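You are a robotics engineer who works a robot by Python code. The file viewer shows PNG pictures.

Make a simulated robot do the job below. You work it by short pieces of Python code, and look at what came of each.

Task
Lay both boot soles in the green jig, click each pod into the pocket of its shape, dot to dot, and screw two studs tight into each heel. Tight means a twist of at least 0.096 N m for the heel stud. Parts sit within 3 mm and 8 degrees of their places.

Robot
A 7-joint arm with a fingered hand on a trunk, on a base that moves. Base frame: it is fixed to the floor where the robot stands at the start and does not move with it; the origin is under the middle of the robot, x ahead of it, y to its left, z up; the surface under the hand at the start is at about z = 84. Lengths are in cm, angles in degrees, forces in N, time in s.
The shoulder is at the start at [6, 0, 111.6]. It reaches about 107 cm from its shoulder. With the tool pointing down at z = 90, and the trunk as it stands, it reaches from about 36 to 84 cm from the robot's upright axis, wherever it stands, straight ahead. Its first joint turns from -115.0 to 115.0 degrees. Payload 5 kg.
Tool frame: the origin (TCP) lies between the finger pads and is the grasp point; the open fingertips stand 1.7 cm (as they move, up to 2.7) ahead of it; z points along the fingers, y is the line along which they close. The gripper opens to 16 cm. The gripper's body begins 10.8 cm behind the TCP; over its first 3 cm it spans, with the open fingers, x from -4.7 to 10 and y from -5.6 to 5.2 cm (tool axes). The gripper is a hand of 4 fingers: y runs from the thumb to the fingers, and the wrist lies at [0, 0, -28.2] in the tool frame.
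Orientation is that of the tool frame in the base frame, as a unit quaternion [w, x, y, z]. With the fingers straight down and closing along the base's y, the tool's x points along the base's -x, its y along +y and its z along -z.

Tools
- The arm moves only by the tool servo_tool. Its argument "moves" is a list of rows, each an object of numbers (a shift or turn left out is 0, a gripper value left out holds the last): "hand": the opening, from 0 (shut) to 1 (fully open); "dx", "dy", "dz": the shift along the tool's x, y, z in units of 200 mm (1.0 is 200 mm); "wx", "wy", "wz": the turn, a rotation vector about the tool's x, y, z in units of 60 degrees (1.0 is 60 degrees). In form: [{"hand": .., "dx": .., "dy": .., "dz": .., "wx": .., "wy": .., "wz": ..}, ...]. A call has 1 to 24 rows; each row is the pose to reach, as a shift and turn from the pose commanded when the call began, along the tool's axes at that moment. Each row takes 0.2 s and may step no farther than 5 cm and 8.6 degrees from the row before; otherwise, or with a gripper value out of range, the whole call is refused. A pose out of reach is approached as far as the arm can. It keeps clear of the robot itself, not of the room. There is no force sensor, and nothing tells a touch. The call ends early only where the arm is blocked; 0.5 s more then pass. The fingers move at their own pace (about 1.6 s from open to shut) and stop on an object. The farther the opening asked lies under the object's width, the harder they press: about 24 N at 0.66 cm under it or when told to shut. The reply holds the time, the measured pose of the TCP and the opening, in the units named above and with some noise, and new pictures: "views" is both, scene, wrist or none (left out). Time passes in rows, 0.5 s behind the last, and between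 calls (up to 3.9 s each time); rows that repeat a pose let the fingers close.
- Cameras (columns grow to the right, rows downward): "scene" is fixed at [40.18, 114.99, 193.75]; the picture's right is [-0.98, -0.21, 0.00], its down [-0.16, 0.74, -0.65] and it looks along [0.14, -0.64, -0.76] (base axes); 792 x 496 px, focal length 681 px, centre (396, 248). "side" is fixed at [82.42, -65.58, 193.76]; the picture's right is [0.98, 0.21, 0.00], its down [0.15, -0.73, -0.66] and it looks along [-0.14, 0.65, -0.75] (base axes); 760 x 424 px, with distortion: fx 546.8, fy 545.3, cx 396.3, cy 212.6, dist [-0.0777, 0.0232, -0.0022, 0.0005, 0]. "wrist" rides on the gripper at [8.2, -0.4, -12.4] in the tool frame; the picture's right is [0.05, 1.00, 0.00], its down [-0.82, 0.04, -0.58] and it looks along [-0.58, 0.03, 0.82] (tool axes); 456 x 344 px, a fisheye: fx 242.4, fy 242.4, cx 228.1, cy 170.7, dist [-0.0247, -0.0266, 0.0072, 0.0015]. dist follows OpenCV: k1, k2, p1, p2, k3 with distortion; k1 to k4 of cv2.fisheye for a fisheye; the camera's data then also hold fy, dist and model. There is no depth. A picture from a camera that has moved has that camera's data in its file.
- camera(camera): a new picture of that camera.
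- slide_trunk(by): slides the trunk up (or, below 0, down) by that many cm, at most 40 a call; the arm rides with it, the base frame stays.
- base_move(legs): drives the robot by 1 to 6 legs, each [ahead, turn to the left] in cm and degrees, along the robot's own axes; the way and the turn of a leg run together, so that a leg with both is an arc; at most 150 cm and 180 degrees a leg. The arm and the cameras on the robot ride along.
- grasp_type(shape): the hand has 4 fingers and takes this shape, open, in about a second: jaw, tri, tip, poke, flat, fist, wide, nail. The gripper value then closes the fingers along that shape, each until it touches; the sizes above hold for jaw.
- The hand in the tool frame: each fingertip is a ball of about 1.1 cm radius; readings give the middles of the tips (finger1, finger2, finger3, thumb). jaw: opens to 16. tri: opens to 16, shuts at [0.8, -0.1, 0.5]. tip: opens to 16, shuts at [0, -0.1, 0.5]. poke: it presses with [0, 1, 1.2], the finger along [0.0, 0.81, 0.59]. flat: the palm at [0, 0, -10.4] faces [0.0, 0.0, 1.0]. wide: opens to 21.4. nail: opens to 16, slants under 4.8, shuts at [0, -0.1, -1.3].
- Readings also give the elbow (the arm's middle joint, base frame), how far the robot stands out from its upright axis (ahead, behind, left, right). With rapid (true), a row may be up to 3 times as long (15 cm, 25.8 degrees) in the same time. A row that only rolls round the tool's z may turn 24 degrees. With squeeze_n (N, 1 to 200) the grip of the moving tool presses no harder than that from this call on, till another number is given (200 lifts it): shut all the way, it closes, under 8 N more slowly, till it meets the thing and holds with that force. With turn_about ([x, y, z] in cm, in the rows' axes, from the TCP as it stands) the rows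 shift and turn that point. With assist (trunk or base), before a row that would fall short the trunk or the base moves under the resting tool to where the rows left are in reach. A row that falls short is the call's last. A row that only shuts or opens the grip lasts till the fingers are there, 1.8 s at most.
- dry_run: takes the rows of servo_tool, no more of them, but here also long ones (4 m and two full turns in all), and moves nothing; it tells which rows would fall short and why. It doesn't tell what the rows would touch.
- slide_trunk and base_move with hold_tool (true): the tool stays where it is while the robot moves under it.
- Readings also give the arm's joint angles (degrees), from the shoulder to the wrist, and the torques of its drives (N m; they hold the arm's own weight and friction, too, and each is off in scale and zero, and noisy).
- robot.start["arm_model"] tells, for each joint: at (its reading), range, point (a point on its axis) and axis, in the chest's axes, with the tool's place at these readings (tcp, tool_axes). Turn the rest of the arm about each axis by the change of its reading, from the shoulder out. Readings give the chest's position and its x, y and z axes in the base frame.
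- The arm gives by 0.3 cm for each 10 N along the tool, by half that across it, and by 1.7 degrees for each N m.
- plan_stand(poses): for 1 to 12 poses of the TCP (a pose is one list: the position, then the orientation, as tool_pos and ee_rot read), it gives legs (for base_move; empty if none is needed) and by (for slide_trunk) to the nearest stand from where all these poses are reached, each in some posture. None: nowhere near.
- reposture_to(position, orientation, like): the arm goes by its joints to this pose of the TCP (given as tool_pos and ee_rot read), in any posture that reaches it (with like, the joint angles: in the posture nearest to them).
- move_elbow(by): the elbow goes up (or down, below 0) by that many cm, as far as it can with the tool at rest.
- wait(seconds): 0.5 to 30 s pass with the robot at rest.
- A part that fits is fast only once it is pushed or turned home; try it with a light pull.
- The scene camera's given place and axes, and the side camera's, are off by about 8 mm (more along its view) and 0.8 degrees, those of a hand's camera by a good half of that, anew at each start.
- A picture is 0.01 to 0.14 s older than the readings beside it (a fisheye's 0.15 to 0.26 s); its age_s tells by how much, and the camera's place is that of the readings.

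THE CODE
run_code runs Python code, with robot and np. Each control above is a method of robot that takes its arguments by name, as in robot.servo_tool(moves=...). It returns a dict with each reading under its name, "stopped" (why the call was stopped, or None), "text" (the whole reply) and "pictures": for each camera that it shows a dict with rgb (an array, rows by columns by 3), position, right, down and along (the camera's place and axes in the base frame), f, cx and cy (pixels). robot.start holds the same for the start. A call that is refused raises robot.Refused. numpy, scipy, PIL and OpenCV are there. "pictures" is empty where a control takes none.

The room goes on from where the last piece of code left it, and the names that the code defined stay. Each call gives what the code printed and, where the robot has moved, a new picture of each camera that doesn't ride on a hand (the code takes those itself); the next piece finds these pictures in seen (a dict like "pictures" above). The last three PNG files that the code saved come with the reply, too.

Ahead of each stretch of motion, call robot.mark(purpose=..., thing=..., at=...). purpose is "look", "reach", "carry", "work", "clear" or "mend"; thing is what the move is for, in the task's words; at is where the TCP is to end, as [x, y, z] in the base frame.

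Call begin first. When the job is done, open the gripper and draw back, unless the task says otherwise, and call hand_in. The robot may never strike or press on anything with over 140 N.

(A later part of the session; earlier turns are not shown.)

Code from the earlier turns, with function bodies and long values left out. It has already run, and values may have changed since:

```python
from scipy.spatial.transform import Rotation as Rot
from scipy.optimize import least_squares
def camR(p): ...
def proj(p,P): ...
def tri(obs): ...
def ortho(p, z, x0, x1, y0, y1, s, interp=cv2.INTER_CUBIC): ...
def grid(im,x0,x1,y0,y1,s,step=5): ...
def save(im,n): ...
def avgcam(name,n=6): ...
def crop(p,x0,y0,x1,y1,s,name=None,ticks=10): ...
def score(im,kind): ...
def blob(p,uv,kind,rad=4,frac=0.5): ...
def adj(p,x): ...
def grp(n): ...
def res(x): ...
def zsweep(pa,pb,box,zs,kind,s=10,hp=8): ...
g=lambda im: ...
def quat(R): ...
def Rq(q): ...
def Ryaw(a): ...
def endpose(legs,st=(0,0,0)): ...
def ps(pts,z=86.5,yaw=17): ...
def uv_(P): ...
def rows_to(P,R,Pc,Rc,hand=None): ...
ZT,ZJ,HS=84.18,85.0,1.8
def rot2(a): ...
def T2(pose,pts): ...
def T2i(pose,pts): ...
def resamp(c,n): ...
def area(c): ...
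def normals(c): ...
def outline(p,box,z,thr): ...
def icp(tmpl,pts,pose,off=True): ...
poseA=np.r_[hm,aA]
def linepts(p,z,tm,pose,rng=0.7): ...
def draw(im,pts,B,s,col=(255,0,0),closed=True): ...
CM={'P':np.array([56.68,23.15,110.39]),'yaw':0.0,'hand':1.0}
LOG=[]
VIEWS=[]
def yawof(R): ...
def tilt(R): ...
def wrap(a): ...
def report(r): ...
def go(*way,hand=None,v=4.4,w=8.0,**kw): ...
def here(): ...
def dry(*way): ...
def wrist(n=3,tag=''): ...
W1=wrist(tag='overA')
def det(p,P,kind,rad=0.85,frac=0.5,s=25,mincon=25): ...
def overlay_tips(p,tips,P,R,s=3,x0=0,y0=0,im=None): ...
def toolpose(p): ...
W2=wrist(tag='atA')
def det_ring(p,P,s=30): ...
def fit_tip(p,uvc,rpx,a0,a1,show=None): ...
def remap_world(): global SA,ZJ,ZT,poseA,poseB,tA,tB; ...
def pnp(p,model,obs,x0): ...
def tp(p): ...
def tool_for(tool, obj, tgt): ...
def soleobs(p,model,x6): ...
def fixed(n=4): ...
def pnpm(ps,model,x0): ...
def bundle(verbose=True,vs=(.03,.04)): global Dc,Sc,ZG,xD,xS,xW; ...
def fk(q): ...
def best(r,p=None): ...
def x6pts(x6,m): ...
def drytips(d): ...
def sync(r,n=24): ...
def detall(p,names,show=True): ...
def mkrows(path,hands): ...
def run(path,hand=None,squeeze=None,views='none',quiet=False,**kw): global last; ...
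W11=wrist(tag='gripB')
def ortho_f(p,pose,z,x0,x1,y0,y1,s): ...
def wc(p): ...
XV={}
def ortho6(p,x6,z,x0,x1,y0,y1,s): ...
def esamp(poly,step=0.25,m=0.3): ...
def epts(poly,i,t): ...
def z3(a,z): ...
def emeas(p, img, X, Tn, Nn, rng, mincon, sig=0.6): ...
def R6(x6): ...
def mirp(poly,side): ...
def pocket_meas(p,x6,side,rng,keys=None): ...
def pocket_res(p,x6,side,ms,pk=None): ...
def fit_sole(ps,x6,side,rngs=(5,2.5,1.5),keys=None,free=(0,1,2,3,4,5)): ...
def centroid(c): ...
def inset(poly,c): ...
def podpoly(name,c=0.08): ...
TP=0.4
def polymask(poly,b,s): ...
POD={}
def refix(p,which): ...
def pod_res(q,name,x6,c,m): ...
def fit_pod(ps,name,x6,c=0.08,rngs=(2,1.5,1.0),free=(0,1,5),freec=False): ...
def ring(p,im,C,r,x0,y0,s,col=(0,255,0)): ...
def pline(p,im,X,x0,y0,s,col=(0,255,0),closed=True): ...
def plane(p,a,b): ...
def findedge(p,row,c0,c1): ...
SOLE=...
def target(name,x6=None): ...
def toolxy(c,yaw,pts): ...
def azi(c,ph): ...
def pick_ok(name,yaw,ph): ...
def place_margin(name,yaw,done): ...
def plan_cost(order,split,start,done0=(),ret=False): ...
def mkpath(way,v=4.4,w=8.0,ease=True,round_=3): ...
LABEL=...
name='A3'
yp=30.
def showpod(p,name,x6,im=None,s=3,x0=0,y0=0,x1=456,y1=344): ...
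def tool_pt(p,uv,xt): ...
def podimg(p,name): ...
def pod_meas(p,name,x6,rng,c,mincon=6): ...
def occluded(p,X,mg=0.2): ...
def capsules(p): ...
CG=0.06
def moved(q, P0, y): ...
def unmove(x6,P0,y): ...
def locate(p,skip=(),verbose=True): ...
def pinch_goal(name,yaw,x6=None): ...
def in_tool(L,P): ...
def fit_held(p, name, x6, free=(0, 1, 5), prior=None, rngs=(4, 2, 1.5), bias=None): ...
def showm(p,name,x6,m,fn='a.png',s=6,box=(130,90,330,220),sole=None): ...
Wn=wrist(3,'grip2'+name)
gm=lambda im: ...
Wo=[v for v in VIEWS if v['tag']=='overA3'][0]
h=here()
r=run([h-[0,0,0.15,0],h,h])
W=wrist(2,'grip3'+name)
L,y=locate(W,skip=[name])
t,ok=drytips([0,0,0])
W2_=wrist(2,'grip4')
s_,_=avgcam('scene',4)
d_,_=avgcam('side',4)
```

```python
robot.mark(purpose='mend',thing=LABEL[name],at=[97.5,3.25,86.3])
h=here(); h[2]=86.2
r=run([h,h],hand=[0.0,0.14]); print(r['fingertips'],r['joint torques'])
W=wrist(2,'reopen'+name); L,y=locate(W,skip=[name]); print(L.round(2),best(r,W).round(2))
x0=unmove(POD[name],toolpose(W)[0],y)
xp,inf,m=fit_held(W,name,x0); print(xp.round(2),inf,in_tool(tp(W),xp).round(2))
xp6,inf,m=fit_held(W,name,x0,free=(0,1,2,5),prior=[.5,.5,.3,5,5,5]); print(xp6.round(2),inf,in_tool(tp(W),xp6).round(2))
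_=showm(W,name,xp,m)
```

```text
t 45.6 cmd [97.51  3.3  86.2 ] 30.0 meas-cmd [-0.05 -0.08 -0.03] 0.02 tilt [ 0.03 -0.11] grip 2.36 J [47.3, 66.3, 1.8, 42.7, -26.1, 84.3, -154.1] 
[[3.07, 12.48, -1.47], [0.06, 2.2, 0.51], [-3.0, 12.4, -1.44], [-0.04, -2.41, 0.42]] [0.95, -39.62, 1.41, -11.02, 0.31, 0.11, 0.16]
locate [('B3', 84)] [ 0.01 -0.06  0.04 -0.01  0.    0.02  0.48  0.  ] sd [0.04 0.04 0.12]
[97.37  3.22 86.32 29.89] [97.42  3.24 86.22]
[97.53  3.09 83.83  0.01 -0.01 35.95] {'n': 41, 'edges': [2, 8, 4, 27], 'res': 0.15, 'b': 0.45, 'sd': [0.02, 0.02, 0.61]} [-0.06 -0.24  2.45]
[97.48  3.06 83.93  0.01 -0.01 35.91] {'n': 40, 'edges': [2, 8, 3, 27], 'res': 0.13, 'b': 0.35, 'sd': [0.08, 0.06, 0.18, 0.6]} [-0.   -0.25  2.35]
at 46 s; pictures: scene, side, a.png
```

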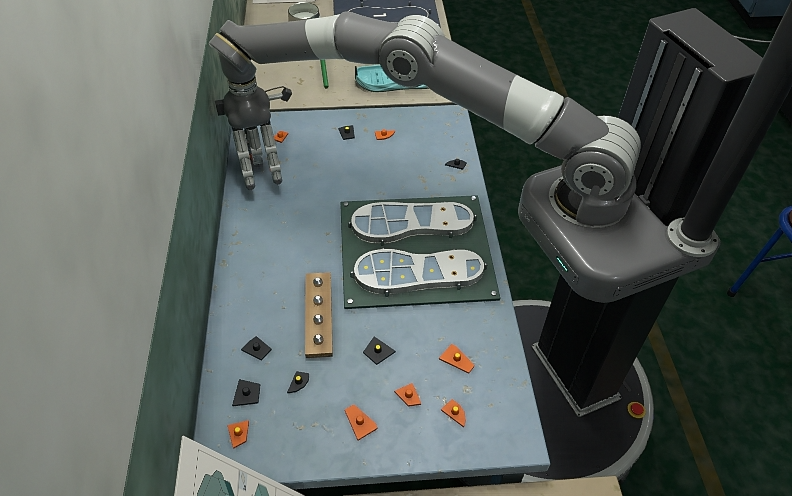

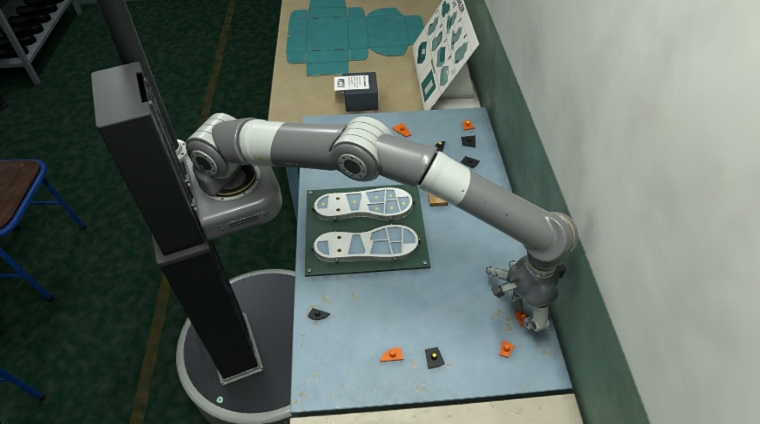

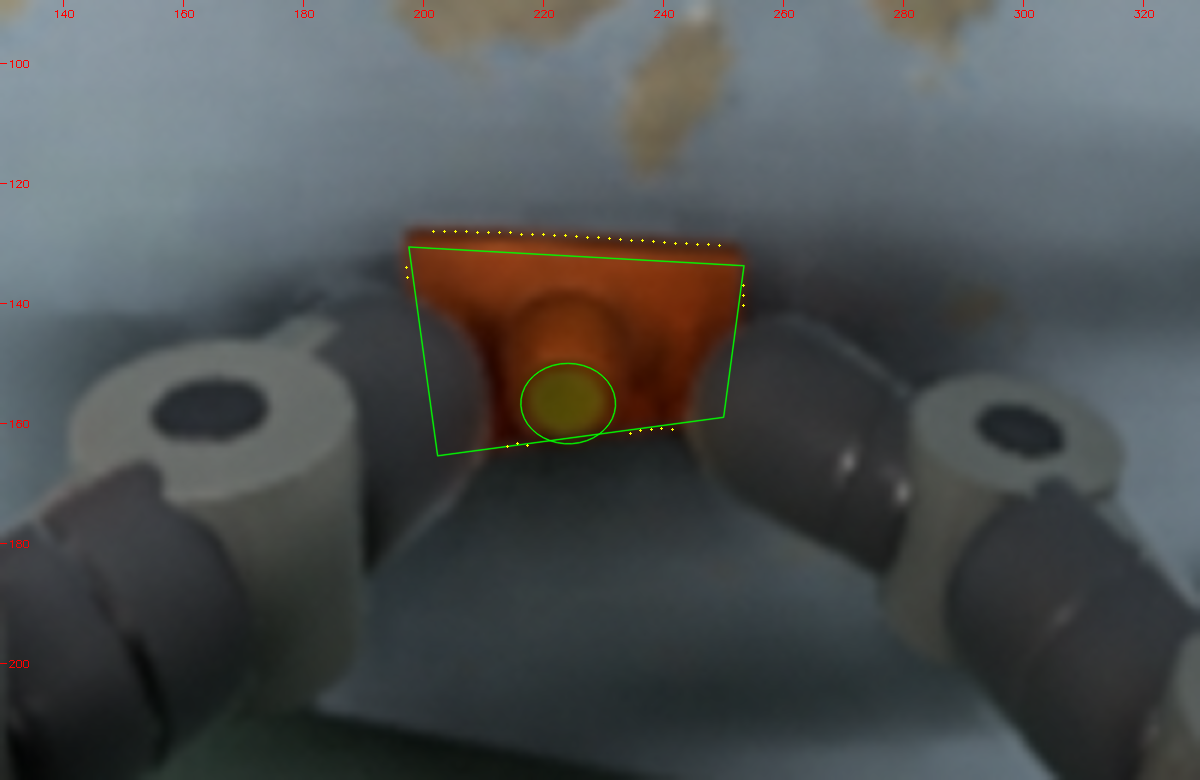

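```python
def jac(q):
    P0,R0=fk(q); J=[]
    for i in range(7):
        d=np.array(q,float); d[i]+=0.01; P,R=fk(d); J.append(np.r_[(P-P0)/100,Rot.from_matrix(R@R0.T).as_rotvec()]/np.radians(0.01))
    return np.array(J).T
for i,(P,y_,rd) in enumerate(LOG):
    q=rd['joint angles']; J=jac(q)
    print(i,P.round(2),'dz',round(rd['tool_pos'][2]-P[2],2),rd['grip_width'],rd['joint torques'],'lever',J[2,[1,3]].round(2),rd['fingertips'][1],rd['fingertips'][3])
```

```text
0 [68.24 -0.16 94.  ] dz 0.3 9.9 [1.72, -31.66, 3.53, -10.0, 0.27, 0.06, 0.16] lever [-0.61 -0.35] [0.02, 6.0, 0.65] [-0.09, -6.35, 0.4]
1 [68.24 -0.06 86.  ] dz -0.02 9.9 [1.52, -33.21, 4.03, -8.84, 0.37, 0.07, 0.09] lever [-0.61 -0.32] [0.02, 6.0, 0.65] [-0.09, -6.35, 0.4]
2 [68.24 -0.06 86.  ] dz 0.07 7.04 [1.26, -33.1, 3.79, -10.07, 0.24, 0.1, 0.0] lever [-0.61 -0.32] [0.11, 4.27, 0.61] [-0.02, -5.04, 0.42]
3 [51.56 29.21 88.73] dz 0.33 7.04 [1.25, -28.56, 4.72, -9.02, 0.35, -0.07, 0.1] lever [-0.52 -0.3 ] [0.02, 4.22, 0.61] [0.08, -5.13, 0.38]
4 [51.52 29.23 87.7 ] dz 0.23 7.04 [1.02, -29.07, 4.26, -8.8, 0.3, 0.01, 0.03] lever [-0.52 -0.29] [0.02, 4.22, 0.61] [0.08, -5.13, 0.38]
5 [51.6  29.23 86.5 ] dz 0.41 7.03 [0.83, -23.75, 4.18, -7.71, 0.28, -0.45, 0.16] lever [-0.52 -0.29] [0.02, 4.22, 0.61] [0.08, -5.13, 0.38]
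6 [51.6  29.23 86.5 ] dz 0.22 9.93 [1.32, -26.9, 4.36, -8.58, 0.3, 0.1, 0.04] lever [-0.52 -0.29] [-0.08, 5.93, 0.63] [-0.01, -6.22, 0.39]
7 [73. 30. 97.] dz -0.15 9.9 [1.41, -39.1, 1.96, -10.92, 0.35, 0.0, 0.14] lever [-0.73 -0.39] [-0.09, 6.03, 0.56] [-0.01, -6.22, 0.39]
8 [85.53 30.55 92.  ] dz 0.13 9.9 [0.57, -33.65, -0.7, -10.15, 0.27, -0.04, 0.18] lever [-0.63 -0.35] [-0.09, 6.03, 0.56] [-0.01, -6.22, 0.39]
9 [85.58 30.55 85.72] dz 0.12 9.89 [0.94, -32.29, -1.27, -9.25, 0.35, 0.04, 0.15] lever [-0.64 -0.33] [-0.09, 6.03, 0.56] [-0.01, -6.22, 0.39]
10 [85.58 30.55 85.72] dz 0.14 7.34 [1.39, -33.06, -0.63, -8.19, 0.35, 0.24, 0.13] lever [-0.64 -0.33] [0.04, 4.25, 0.57] [0.01, -5.08, 0.37]
11 [55.75 15.28 88.26] dz -0.08 7.18 [0.37, -16.27, 1.11, -7.38, 0.19, 0.28, 0.14] lever [-0.33 -0.22] [0.01, 4.21, 0.59] [-0.02, -5.0, 0.4]
12 [55.66 15.33 87.65] dz 0.04 7.18 [0.07, -15.33, 1.21, -6.54, 0.31, 0.06, 0.13] lever [-0.33 -0.22] [0.01, 4.21, 0.59] [-0.02, -5.0, 0.4]
13 [55.62 15.27 86.4 ] dz 0.26 7.17 [0.6, -12.97, 2.04, -5.16, 0.32, 0.12, 0.14] lever [-0.33 -0.2 ] [0.01, 4.21, 0.59] [-0.02, -5.0, 0.4]
14 [55.62 15.27 86.4 ] dz 0.2 10.37 [0.95, -14.4, 0.95, -4.61, 0.21, 0.05, 0.05] lever [-0.33 -0.2 ] [-0.11, 6.45, 0.65] [-0.07, -6.17, 0.42]
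15 [62. 13. 96.] dz -0.14 9.46 [0.32, -17.28, 0.96, -9.12, 0.15, 0.06, 0.07] lever [-0.39 -0.3 ] [-0.04, 5.85, 0.64] [0.0, -5.93, 0.37]
16 [97.51  3.14 89.02] dz -0.09 3.0 [0.79, -39.64, 1.61, -11.09, 0.26, 0.23, 0.13] lever [-0.76 -0.39] [0.01, 2.28, 0.62] [0.06, -2.9, 0.43]
17 [97.51  3.3  86.11] dz 0.07 2.63 [0.13, -39.96, 1.39, -10.8, 0.21, 0.31, 0.04] lever [-0.76 -0.38] [0.01, 2.28, 0.62] [-0.03, -2.66, 0.35]
18 [97.51  3.3  85.98] dz 0.24 1.09 [1.41, -36.66, 0.7, -9.78, 0.01, -0.21, 0.06] lever [-0.76 -0.38] [-0.03, 1.74, 0.69] [-0.02, -2.03, 0.49]
19 [97.51  3.3  86.42] dz 0.05 1.14 [1.31, -39.39, 1.41, -10.92, 0.23, 0.27, 0.13] lever [-0.75 -0.38] [-0.03, 1.74, 0.69] [0.04, -1.78, 0.41]
20 [97.51  3.3  86.2 ] dz -0.03 2.36 [0.95, -39.62, 1.41, -11.02, 0.31, 0.11, 0.16] lever [-0.75 -0.38] [0.06, 2.2, 0.51] [-0.04, -2.41, 0.42]
at 46 s; pictures: none, as the robot has not moved
```

```python
h=np.array([97.55,3.26,86.38,30.])
r=run([h,h,h,h],hand=[0.14,0.14,0.04,0.04],squeeze=12); print(r['fingertips'],r['joint torques'])
W=wrist(2,'grip5'+name); L,y=locate(W,skip=[name]); print(L.round(2),best(r,W).round(2))
x0=xp.copy()
xp,inf,m=fit_held(W,name,x0); print(xp.round(2),inf,in_tool(tp(W),xp).round(2))
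save(crop(gm(W['rgb']),160,115,300,190,9),'a.png')
```

```text
t 47.8 cmd [97.55  3.26 86.38] 30.0 meas-cmd [ 0.12 -0.03  0.21] 0.02 tilt [ 0.03 -0.11] grip 0.77 J [47.2, 66.5, 1.8, 41.9, -26.3, 84.9, -154.4] 
[[3.01, 11.44, -0.61], [0.08, 1.23, 0.43], [-3.06, 11.61, -0.68], [0.06, -1.58, 0.42]] [0.72, -38.81, 1.53, -10.78, 0.32, 0.28, 0.06]
locate [('B3', 84)] [-0.11 -0.06  0.02 -0.01  0.01 -0.01  0.46  0.  ] sd [0.04 0.04 0.12]
[97.51  3.19 86.51 29.87] [97.65  3.26 86.52]
[97.63  3.14 83.83  0.01 -0.01 36.16] {'n': 33, 'edges': [2, 0, 4, 27], 'res': 0.09, 'b': 0.49, 'sd': [0.02, 0.02, 0.56]} [ 0.04 -0.1   2.65]
at 48 s; pictures: scene, side, a.png
```

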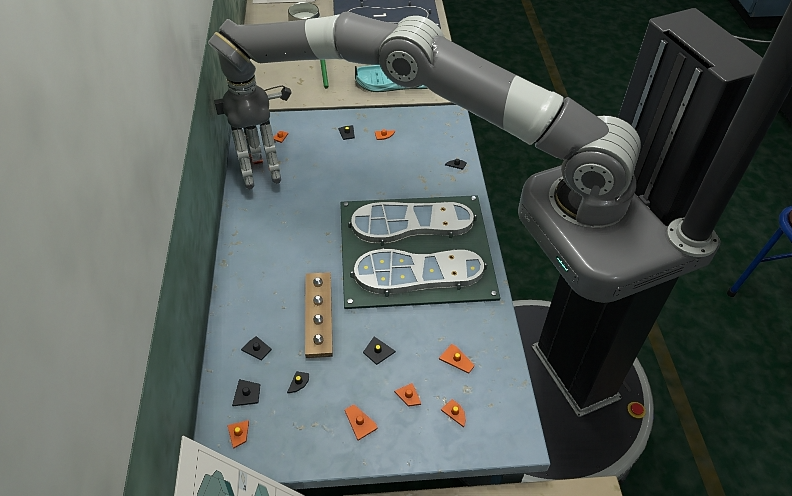

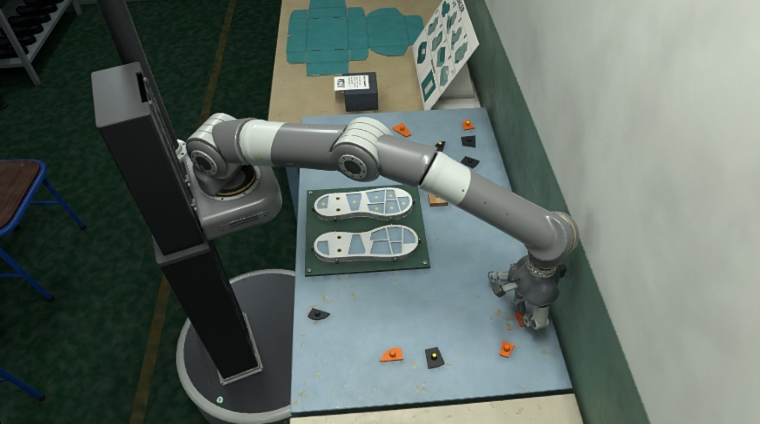

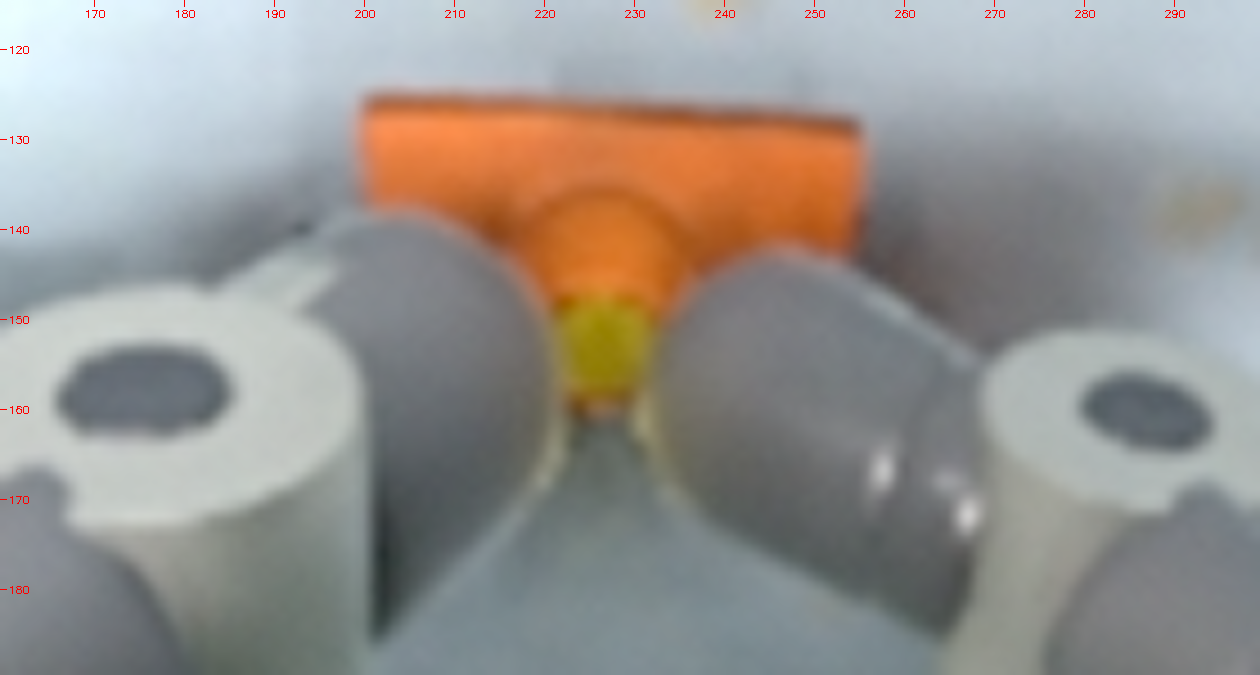

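```python
robot.mark(purpose='carry',thing=LABEL[name],at=list(target(name)[:3]+[0,0,2.5]))
rel0=in_tool(tp(W),xp); dyaw0=xp[5]-tp(W)[3]
def held_guess(W,rel,dyaw):
    t=tp(W); P,R=toolpose(W); Rp=R@Ryaw(0).T@Rot.from_euler('z',dyaw,degrees=True).as_matrix()
    return np.r_[P+R@rel,Rot.from_matrix(Rp).as_euler('xyz',degrees=True)]
r=go(here()+[-0.2,0,1.5,0],v=0.6); print(r['fingertips'])
W=wrist(2,'lift'+name)
xp,inf,m=fit_held(W,name,held_guess(W,rel0,dyaw0)); print(xp.round(2),inf,in_tool(tp(W),xp).round(2))
save(np.vstack([crop(gm(v['rgb']),160,115,300,190,9) for v in VIEWS[-2:]]),'a.png')
```

```text
t 49.1 cmd [97.35  3.26 87.88] 30.0 meas-cmd [-0.04  0.07  0.03] 0.02 tilt [ 0.03 -0.11] grip 0.65 J [47.2, 65.2, 1.7, 42.5, -26.6, 86.0, -154.8] 
[[3.01, 12.43, -1.4], [0.05, 1.43, 0.63], [-2.98, 12.37, -1.46], [-0.04, -1.54, 0.39]]
[97.43  3.37 85.26  0.05 -0.14 38.73] {'n': 7, 'edges': [3, 0, 0, 4], 'res': 0.16, 'b': 0.35, 'sd': [0.04, 0.05, 3.36]} [-0.02 -0.02  2.65]
at 49 s; pictures: scene, side, a.png
```

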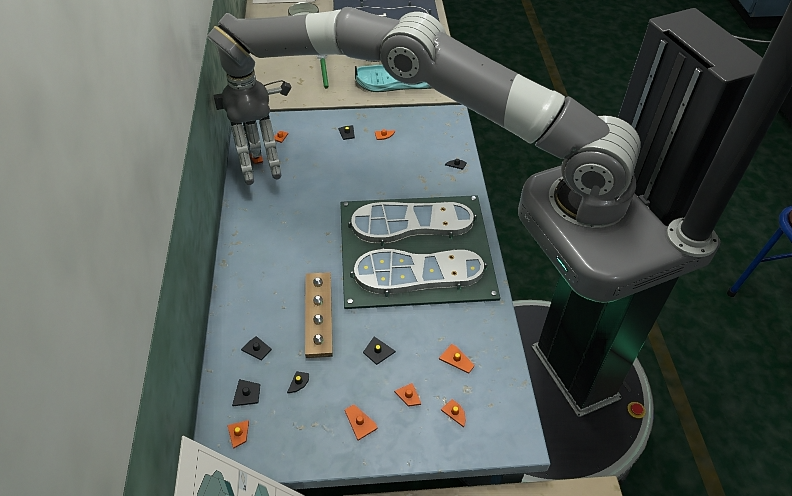

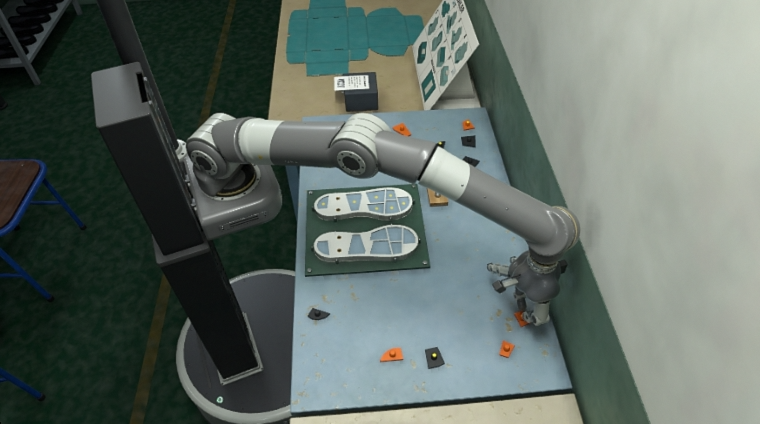

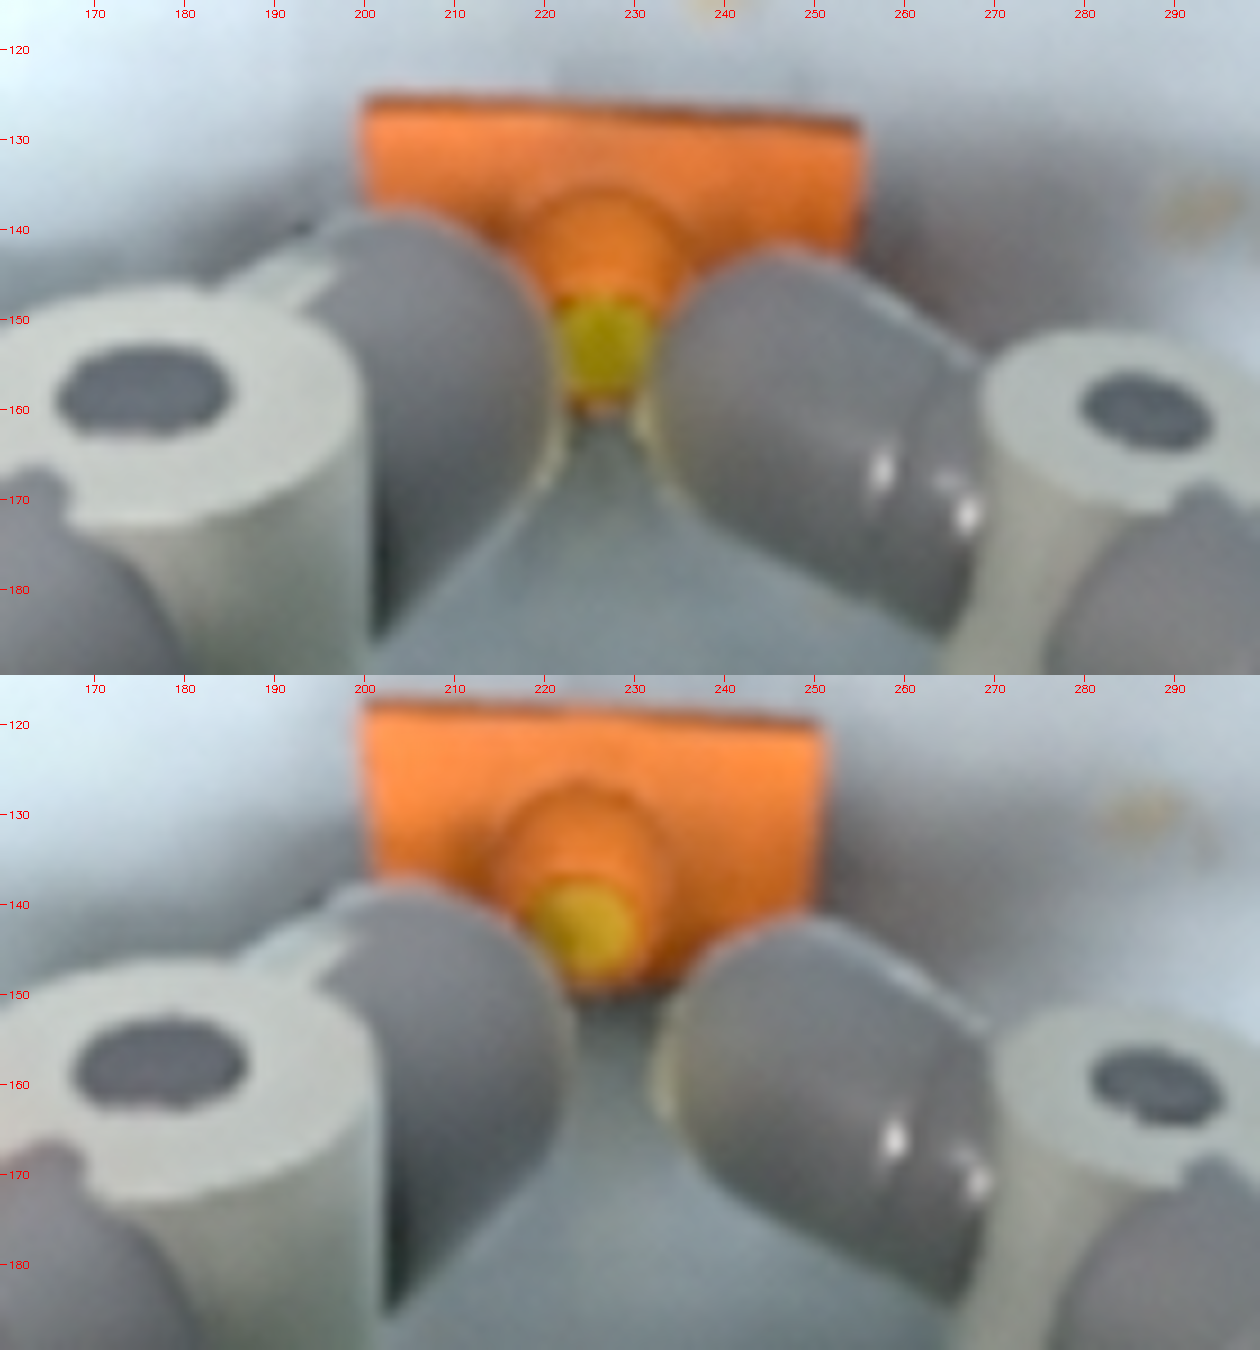

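```python
def corrected_by(p,x6seen,x6true):
    # camera such that the object seen at x6seen lies at x6true
    q=dict(wc(p)); R=(R6(x6true)*R6(x6seen).inv()).as_matrix(); q['position']=R@(q['position']-x6seen[:3])+x6true[:3]; q['right'],q['down'],q['along']=camR(wc(p))@R.T; return q
xt=np.r_[poseA[:2],ZT,0,0,poseA[2]]
cams2=[(corrected_by(v,XV[v['tag']],xt),v) for v in (W1,W2)]
nm='BT'; x6=POD[nm].copy(); poly=podpoly(nm,CG); i,t=esamp(poly,0.1,0.3); X,Tn,Nn=epts(poly,i,t); R=R6(x6)
dat=[]
for q,v in cams2:
    Nw=R.apply(z3(Nn,0)); Tw=R.apply(z3(Tn,0)); Xw=x6pts(x6,z3(X,0)); d=q['position']-Xw; face=np.sum(d*Nw,1)/d[:,2]
    lin=v['rgb']
    u,n,ok,_,_=emeas(q,-lin[...,0],x6pts(x6,z3(X,0.35)),Tw,Nw,2.5,8,0.4); ok&=face>0.4; dat.append((q,'top',X[ok],Nn[ok],u[ok],n[ok]))
    u,n,ok,_,_=emeas(q,lin[...,2],x6pts(x6,z3(X,0.1)),Tw,Nw,2.5,8,0.4); ok&=face>0.4; dat.append((q,'bot',X[ok],Nn[ok],u[ok],n[ok]))
    u,n,ok,_,_=emeas(q,lin[...,2],x6pts(x6,z3(X,0.35)),Tw,Nw,2.5,8,0.4); ok&=face<-0.05; dat.append((q,'top',X[ok],Nn[ok],u[ok],n[ok]))
def f(y):
    x=x6.copy(); x[[0,1,5]]+=y[:3]
    return np.concatenate([np.sum((proj(q,x6pts(x,z3(X-N*y[5],y[3] if k=='top' else y[4])))-u)*n,1) for q,k,X,N,u,n in dat]+[y[:2]/0.03])
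s=least_squares(f,[0,0,0,.4,0,0],loss='soft_l1',f_scale=.3); print([len(d[2]) for d in dat],s.x.round(3),np.std(s.fun).round(2),np.sqrt(np.diag(np.linalg.inv(s.jac.T@s.jac))).round(2)*0.3)
print({k:round(float(v-ZT),2) for k,v in ZG.items()})
```

```text
[30, 30, 68, 38, 38, 66] [-0.055  0.109  0.123  0.465  0.116 -0.014] 0.42 [0.009 0.009 0.123 0.015 0.018 0.003]
{'a': 1.4, 'b': 2.24, 'f': 4.42, 'h': 1.79, 'i': 2.59, 'j': 1.11, 'p': 1.64}
at 49 s; pictures: none, as the robot has not moved
```

```python
robot.mark(purpose='mend',thing=LABEL[name],at=[97.55,3.25,86.3])
L,y=locate(W,skip=[name]); x0=np.r_[97.6,3.12,ZT+0.08,0,0,36.]
xp,inf,m=fit_held(W,name,x0,rngs=(6,3,1.5)); print(xp.round(2),inf,in_tool(tp(W),xp).round(2),best(r,W).round(2),tp(W).round(2))
pod_rd=xp[:2]+best(r,W)[:2]-tp(W)[:2]
G=np.r_[toolxy(pod_rd,yp,[(0,0.12)])[0],86.28,yp]; print(G.round(2))
r=go(G,v=0.6,hand=0.13); print(r['fingertips'],r['joint torques'])
W=wrist(2,'at2'+name); L,y=locate(W,skip=[name]); print(L.round(2),best(r,W).round(2))
xp[2]=ZT+0.08+tp(W)[2]-best(r,W)[2]
xp,inf,m=fit_held(W,name,xp); print(xp.round(2),inf,in_tool(tp(W),xp).round(2))
save(crop(gm(W['rgb']),160,115,300,190,9),'a.png')
```

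```text
locate [('B3', 84)] [-0.03 -0.11  0.05 -0.02  0.01  0.01  0.44  0.  ] sd [0.04 0.04 0.13]
[97.45  3.11 83.95  0.    0.   36.46] {'n': 46, 'edges': [9, 1, 9, 27], 'res': 0.1, 'b': 0.43, 'sd': [0.02, 0.02, 0.67]} [ 0.09 -0.25  3.97] [97.37  3.34 87.87] [97.4   3.38 87.92 29.93]
[97.36  3.18 86.28 30.  ]
t 50.5 cmd [97.36  3.18 86.28] 30.0 meas-cmd [ 0.04 -0.   -0.13] 0.02 tilt [ 0.03 -0.11] grip 2.07 J [47.4, 66.3, 1.9, 42.8, -26.1, 84.2, -154.2] 
[[2.95, 12.46, -1.47], [0.02, 2.08, 0.6], [-2.96, 12.56, -1.53], [0.01, -2.32, 0.44]] [1.22, -40.35, 1.52, -11.23, 0.3, 0.04, 0.08]
locate [('B3', 84)] [ 0.04 -0.1   0.1  -0.02  0.    0.01  0.4   0.  ] sd [0.05 0.04 0.14]
[97.32  3.09 86.33 30.09] [97.36  3.18 86.18]
[97.3   3.04 84.    0.    0.   36.28] {'n': 36, 'edges': [1, 6, 2, 27], 'res': 0.11, 'b': 0.15, 'sd': [0.02, 0.02, 0.56]} [ 0.05 -0.14  2.23]
at 51 s; pictures: scene, side, a.png
```

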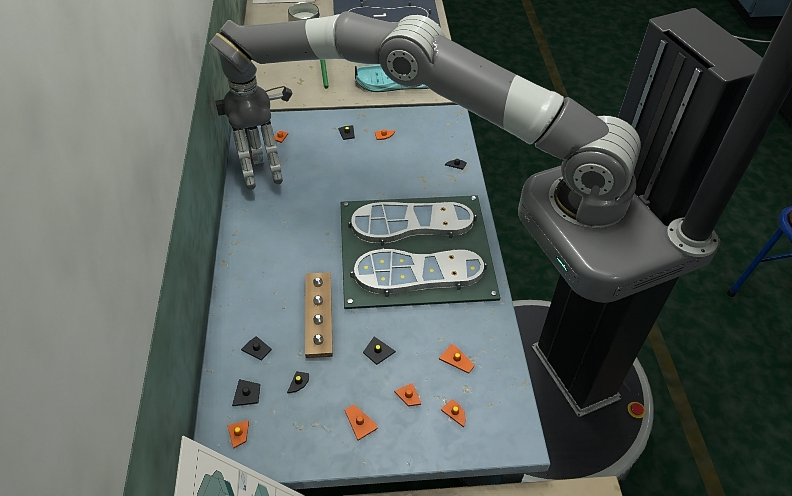

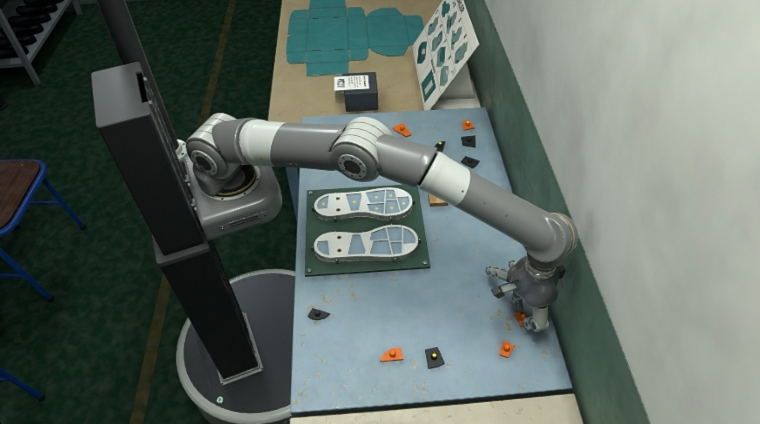

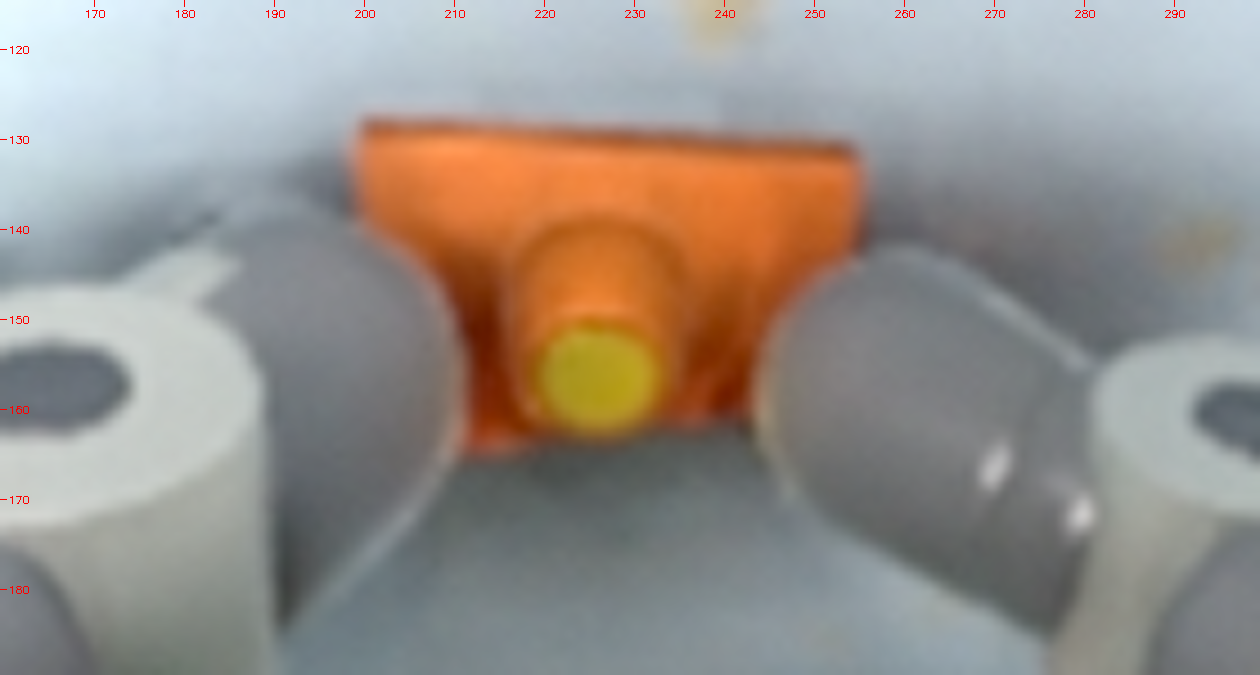

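```python
h=here()+[0,0,0.06,0]
r=run([h,h,h],hand=[0.13,0.0,0.0],squeeze=10); print(r['fingertips'],r['joint torques'])
W=wrist(2,'grip6'+name); print(best(r,W).round(2))
xp[2]=ZT+0.08+tp(W)[2]-best(r,W)[2]
xp,inf,m=fit_held(W,name,xp); print(xp.round(2),inf,in_tool(tp(W),xp).round(2))
save(np.vstack([crop(gm(v['rgb']),160,115,300,190,9) for v in VIEWS[-2:]]),'a.png')
```

```text
t 52.0 cmd [97.36  3.18 86.34] 30.0 meas-cmd [ 0.11  0.01 -0.03] 0.02 tilt [ 0.03 -0.11] grip 0.89 J [47.4, 66.3, 1.9, 42.7, -26.2, 84.3, -154.2] 
[[2.95, 11.05, -0.36], [0.01, 1.32, 0.6], [-2.96, 11.2, -0.42], [-0.02, -1.72, 0.41]] [1.04, -39.77, 1.34, -10.72, 0.28, 0.18, 0.06]
[97.41  3.17 86.29]
[97.42  3.14 84.01  0.    0.   37.41] {'n': 29, 'edges': [0, 0, 2, 27], 'res': 0.07, 'b': 0.35, 'sd': [0.03, 0.03, 0.52]} [-0.06 -0.1   2.35]
at 52 s; pictures: scene, side, a.png
```

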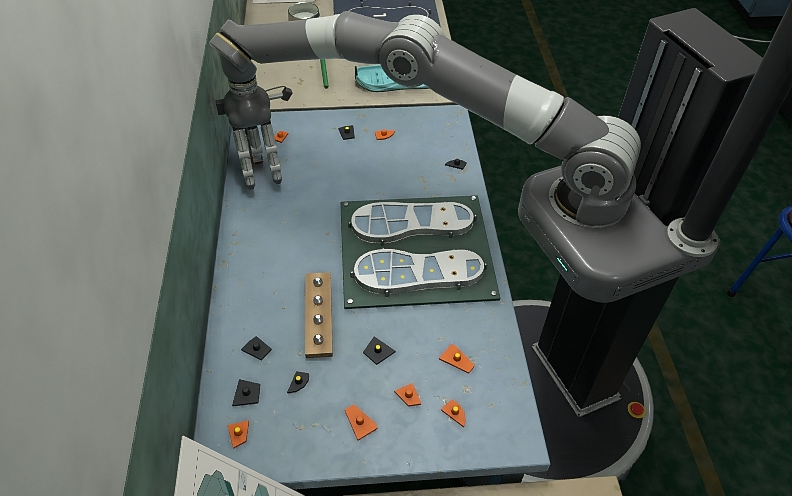

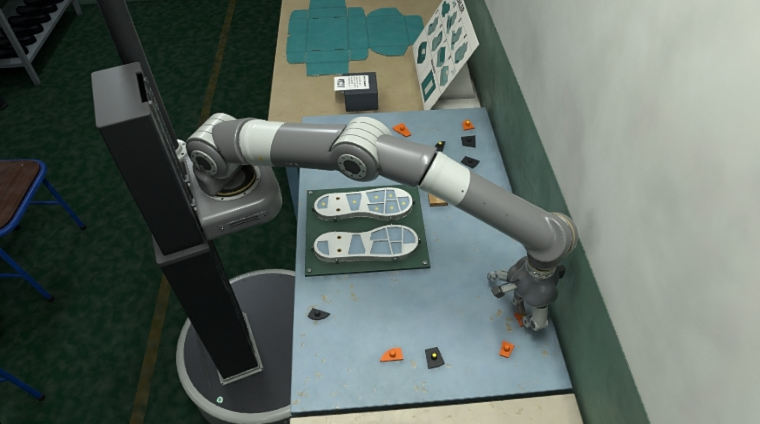

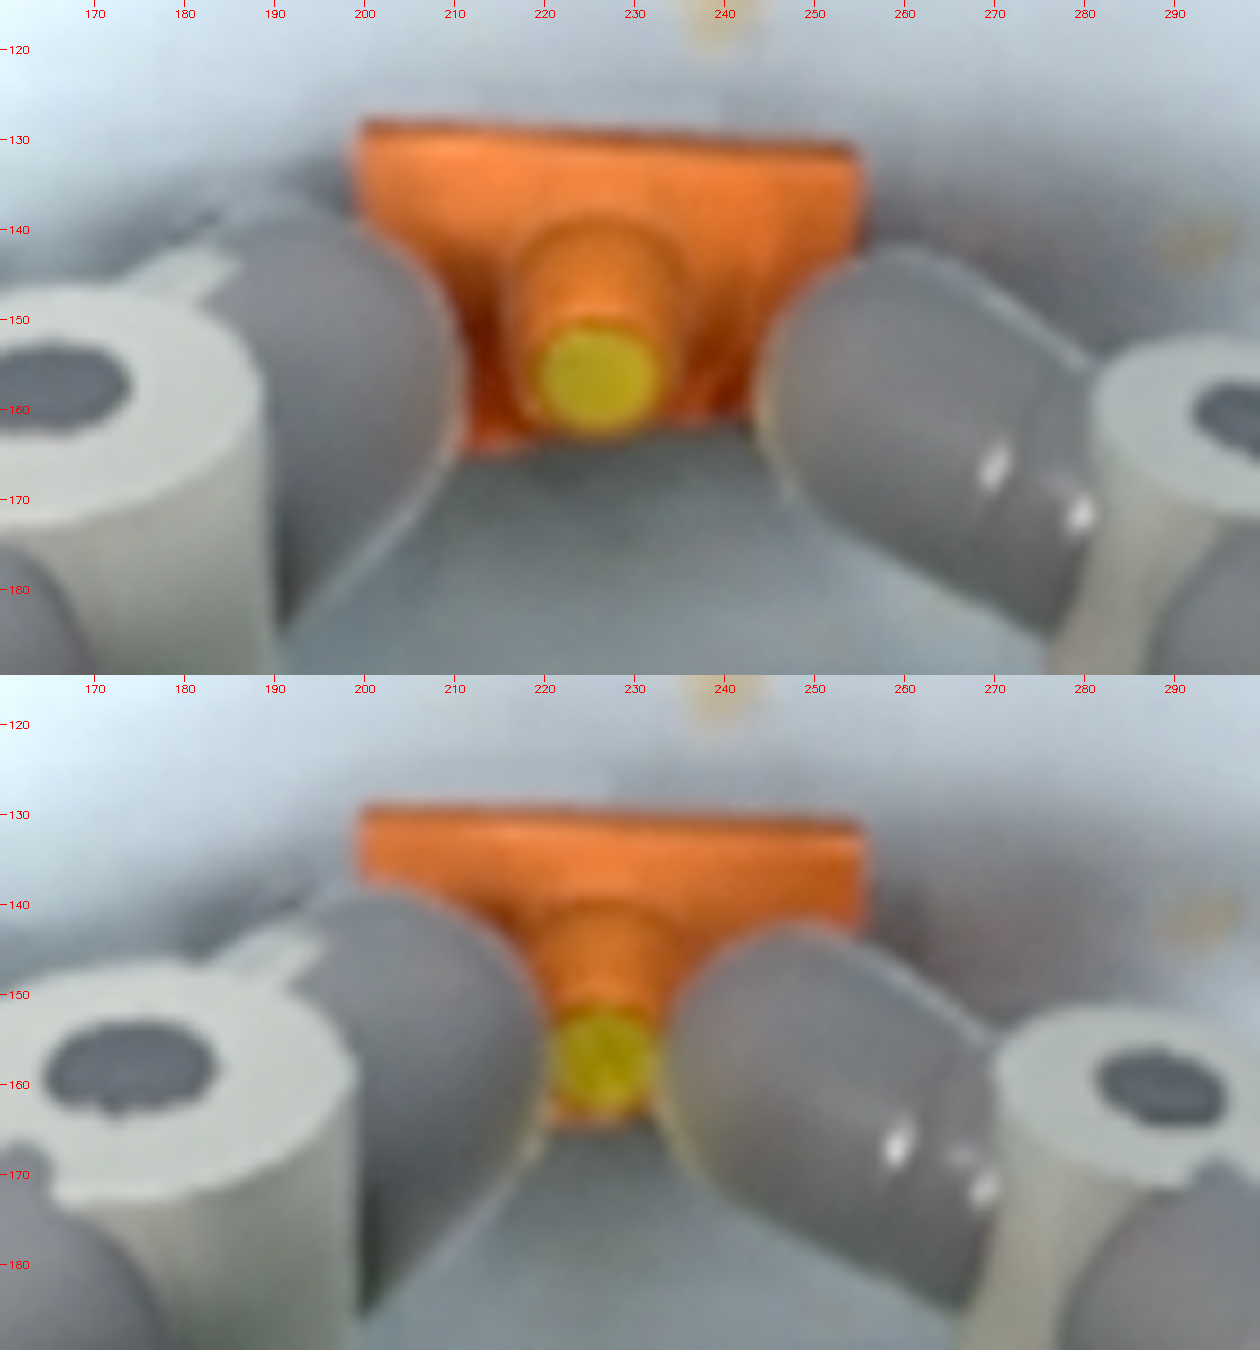

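```python
rel0=in_tool(tp(W),xp); dyaw0=xp[5]-tp(W)[3]; rel0[2]=2.28; rel0[0]=-0.01
T=target(name); yq=T[3]-dyaw0
Gp=np.r_[T[:3]-Ryaw(yq)@rel0,yq]; print(T.round(2),Gp.round(2))
robot.mark(purpose='carry',thing=LABEL[name],at=list(Gp[:3]))
h=here()
r=go(h+[0,0,2,0],h+[-2,0.5,8.5,0],Gp+[2,-1.5,6,0],Gp+[0,0,3,0],Gp+[0,0,1.1,0]); print(r['fingertips'],r['joint torques'])
W=wrist(3,'hov'+name); print(best(r,W).round(2),tp(W).round(2))
xp,inf,m=fit_held(W,name,held_guess(W,rel0,dyaw0)); print(xp.round(2),inf,in_tool(tp(W),xp).round(2))
_=showm(W,name,xp,m,s=4,box=(70,10,400,270),sole=SOLE['A'])
```

```text
[59.56 33.18 86.09 16.92] [59.54 33.27 88.37  9.45]
t 55.6 cmd [59.54 33.27 89.47] 9.5 meas-cmd [-0.05  0.04  0.07] 0.06 tilt [-0.12  0.1 ] grip 0.0 J [18.3, 15.8, 6.9, 129.6, -13.7, 40.3, -82.7] 
[[3.03, 9.43, 0.42], [0.06, 0.7, 0.55], [-3.04, 9.37, 0.48], [0.03, -1.06, 0.38]] [1.59, -19.49, 1.61, -7.74, 0.36, 0.1, 0.06]
[59.58 33.32 89.48] [59.59 33.34 89.45  9.4 ]
[59.89 33.29 87.17 -0.06 -0.12 21.25] {'n': 7, 'edges': [0, 0, 0, 7], 'res': 0.47, 'b': 0.35, 'sd': [0.11, 0.5, 5.07]} [-0.28 -0.1   2.28]
at 56 s; pictures: scene, side, a.png
```

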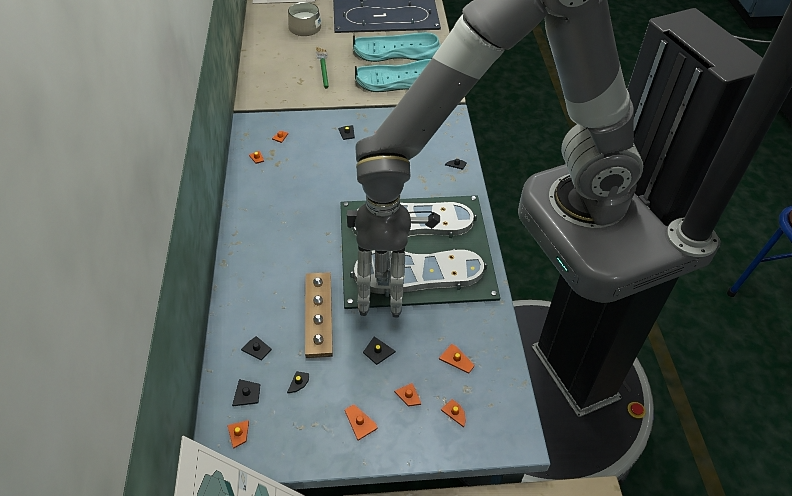

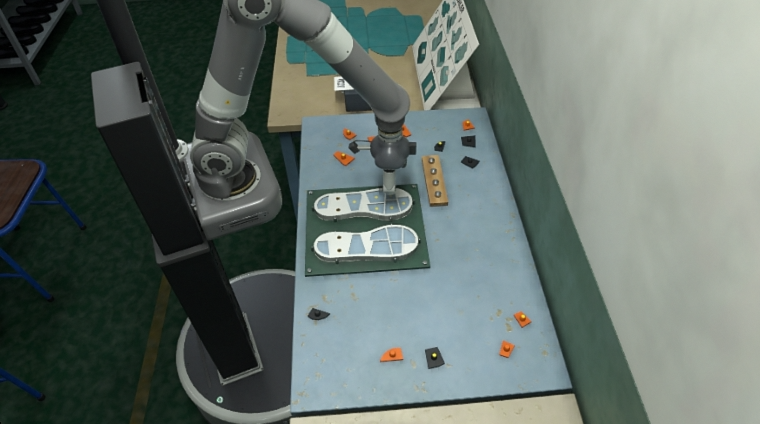

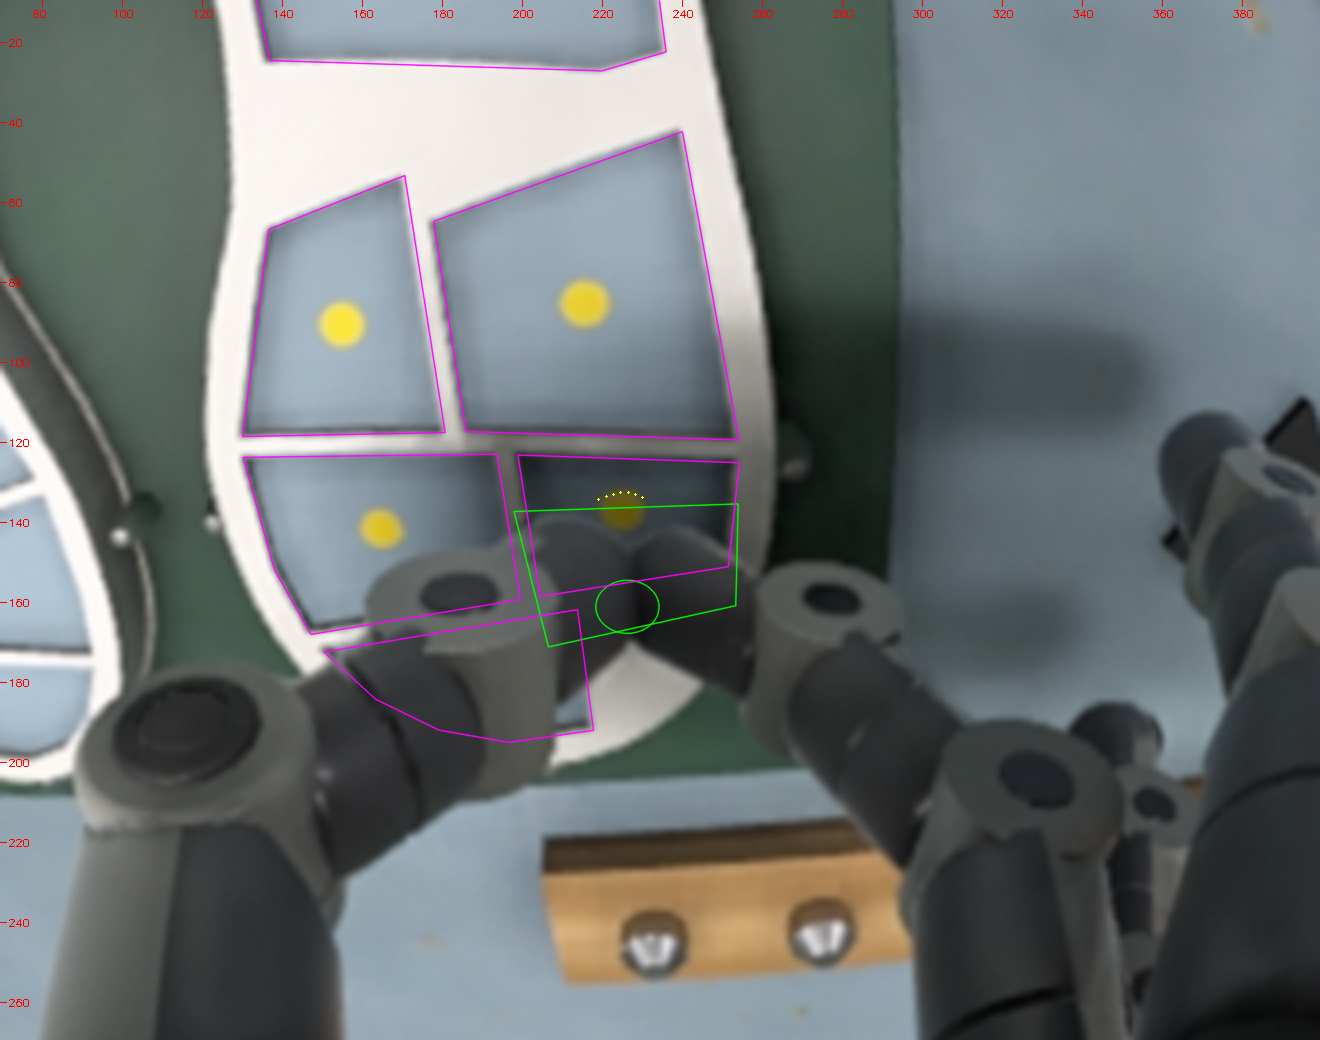

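```python
S5,D5=fixed(4)
x0=np.r_[97.3,2.95,ZT,0,0,37.]
cands=[fit_pod([S5,D5],name,x0+[dx,dy,0,0,0,da],c=0.05,rngs=(2,1.5,1.2)) for dx in(-.4,0,.4) for dy in (-.4,0,.4) for da in (-15,0,15)]
cands.sort(key=lambda f:f[2]-f[3]*0.002); print(cands[0]); POD[name]=cands[0][0]
print('shift in tool axes',(POD[name][:3]-x0[:3])@Ryaw(30))
b=(93,102,-1.5,7.5); ims=[]
for p in (S5,D5):
    im=np.ascontiguousarray(np.clip(ortho(p,ZT+TP,*b,50),0,255).astype(np.uint8)); draw(im,T2(POD[name][[0,1,5]],podpoly(name)),b,50,(0,255,0)); draw(im,T2(x0[[0,1,5]],podpoly(name)),b,50,(0,0,255)); ims.append(im)
save(np.hstack(ims),'a.png')
V={v['tag']:v for v in VIEWS}
save(np.vstack([crop(gm(V[t]['rgb']),120,110,340,230,5) for t in ('at2A3','grip6A3')]),'b.png')
```

```text
(array([97.40613899,  2.84375425, 83.86726519,  0.        ,  0.        , 42.73868182]), np.float64(0.05), np.float64(0.17), 101)
shift in tool axes [-0.03879618 -0.14508101  0.        ]
at 56 s; pictures: a.png, b.png
```

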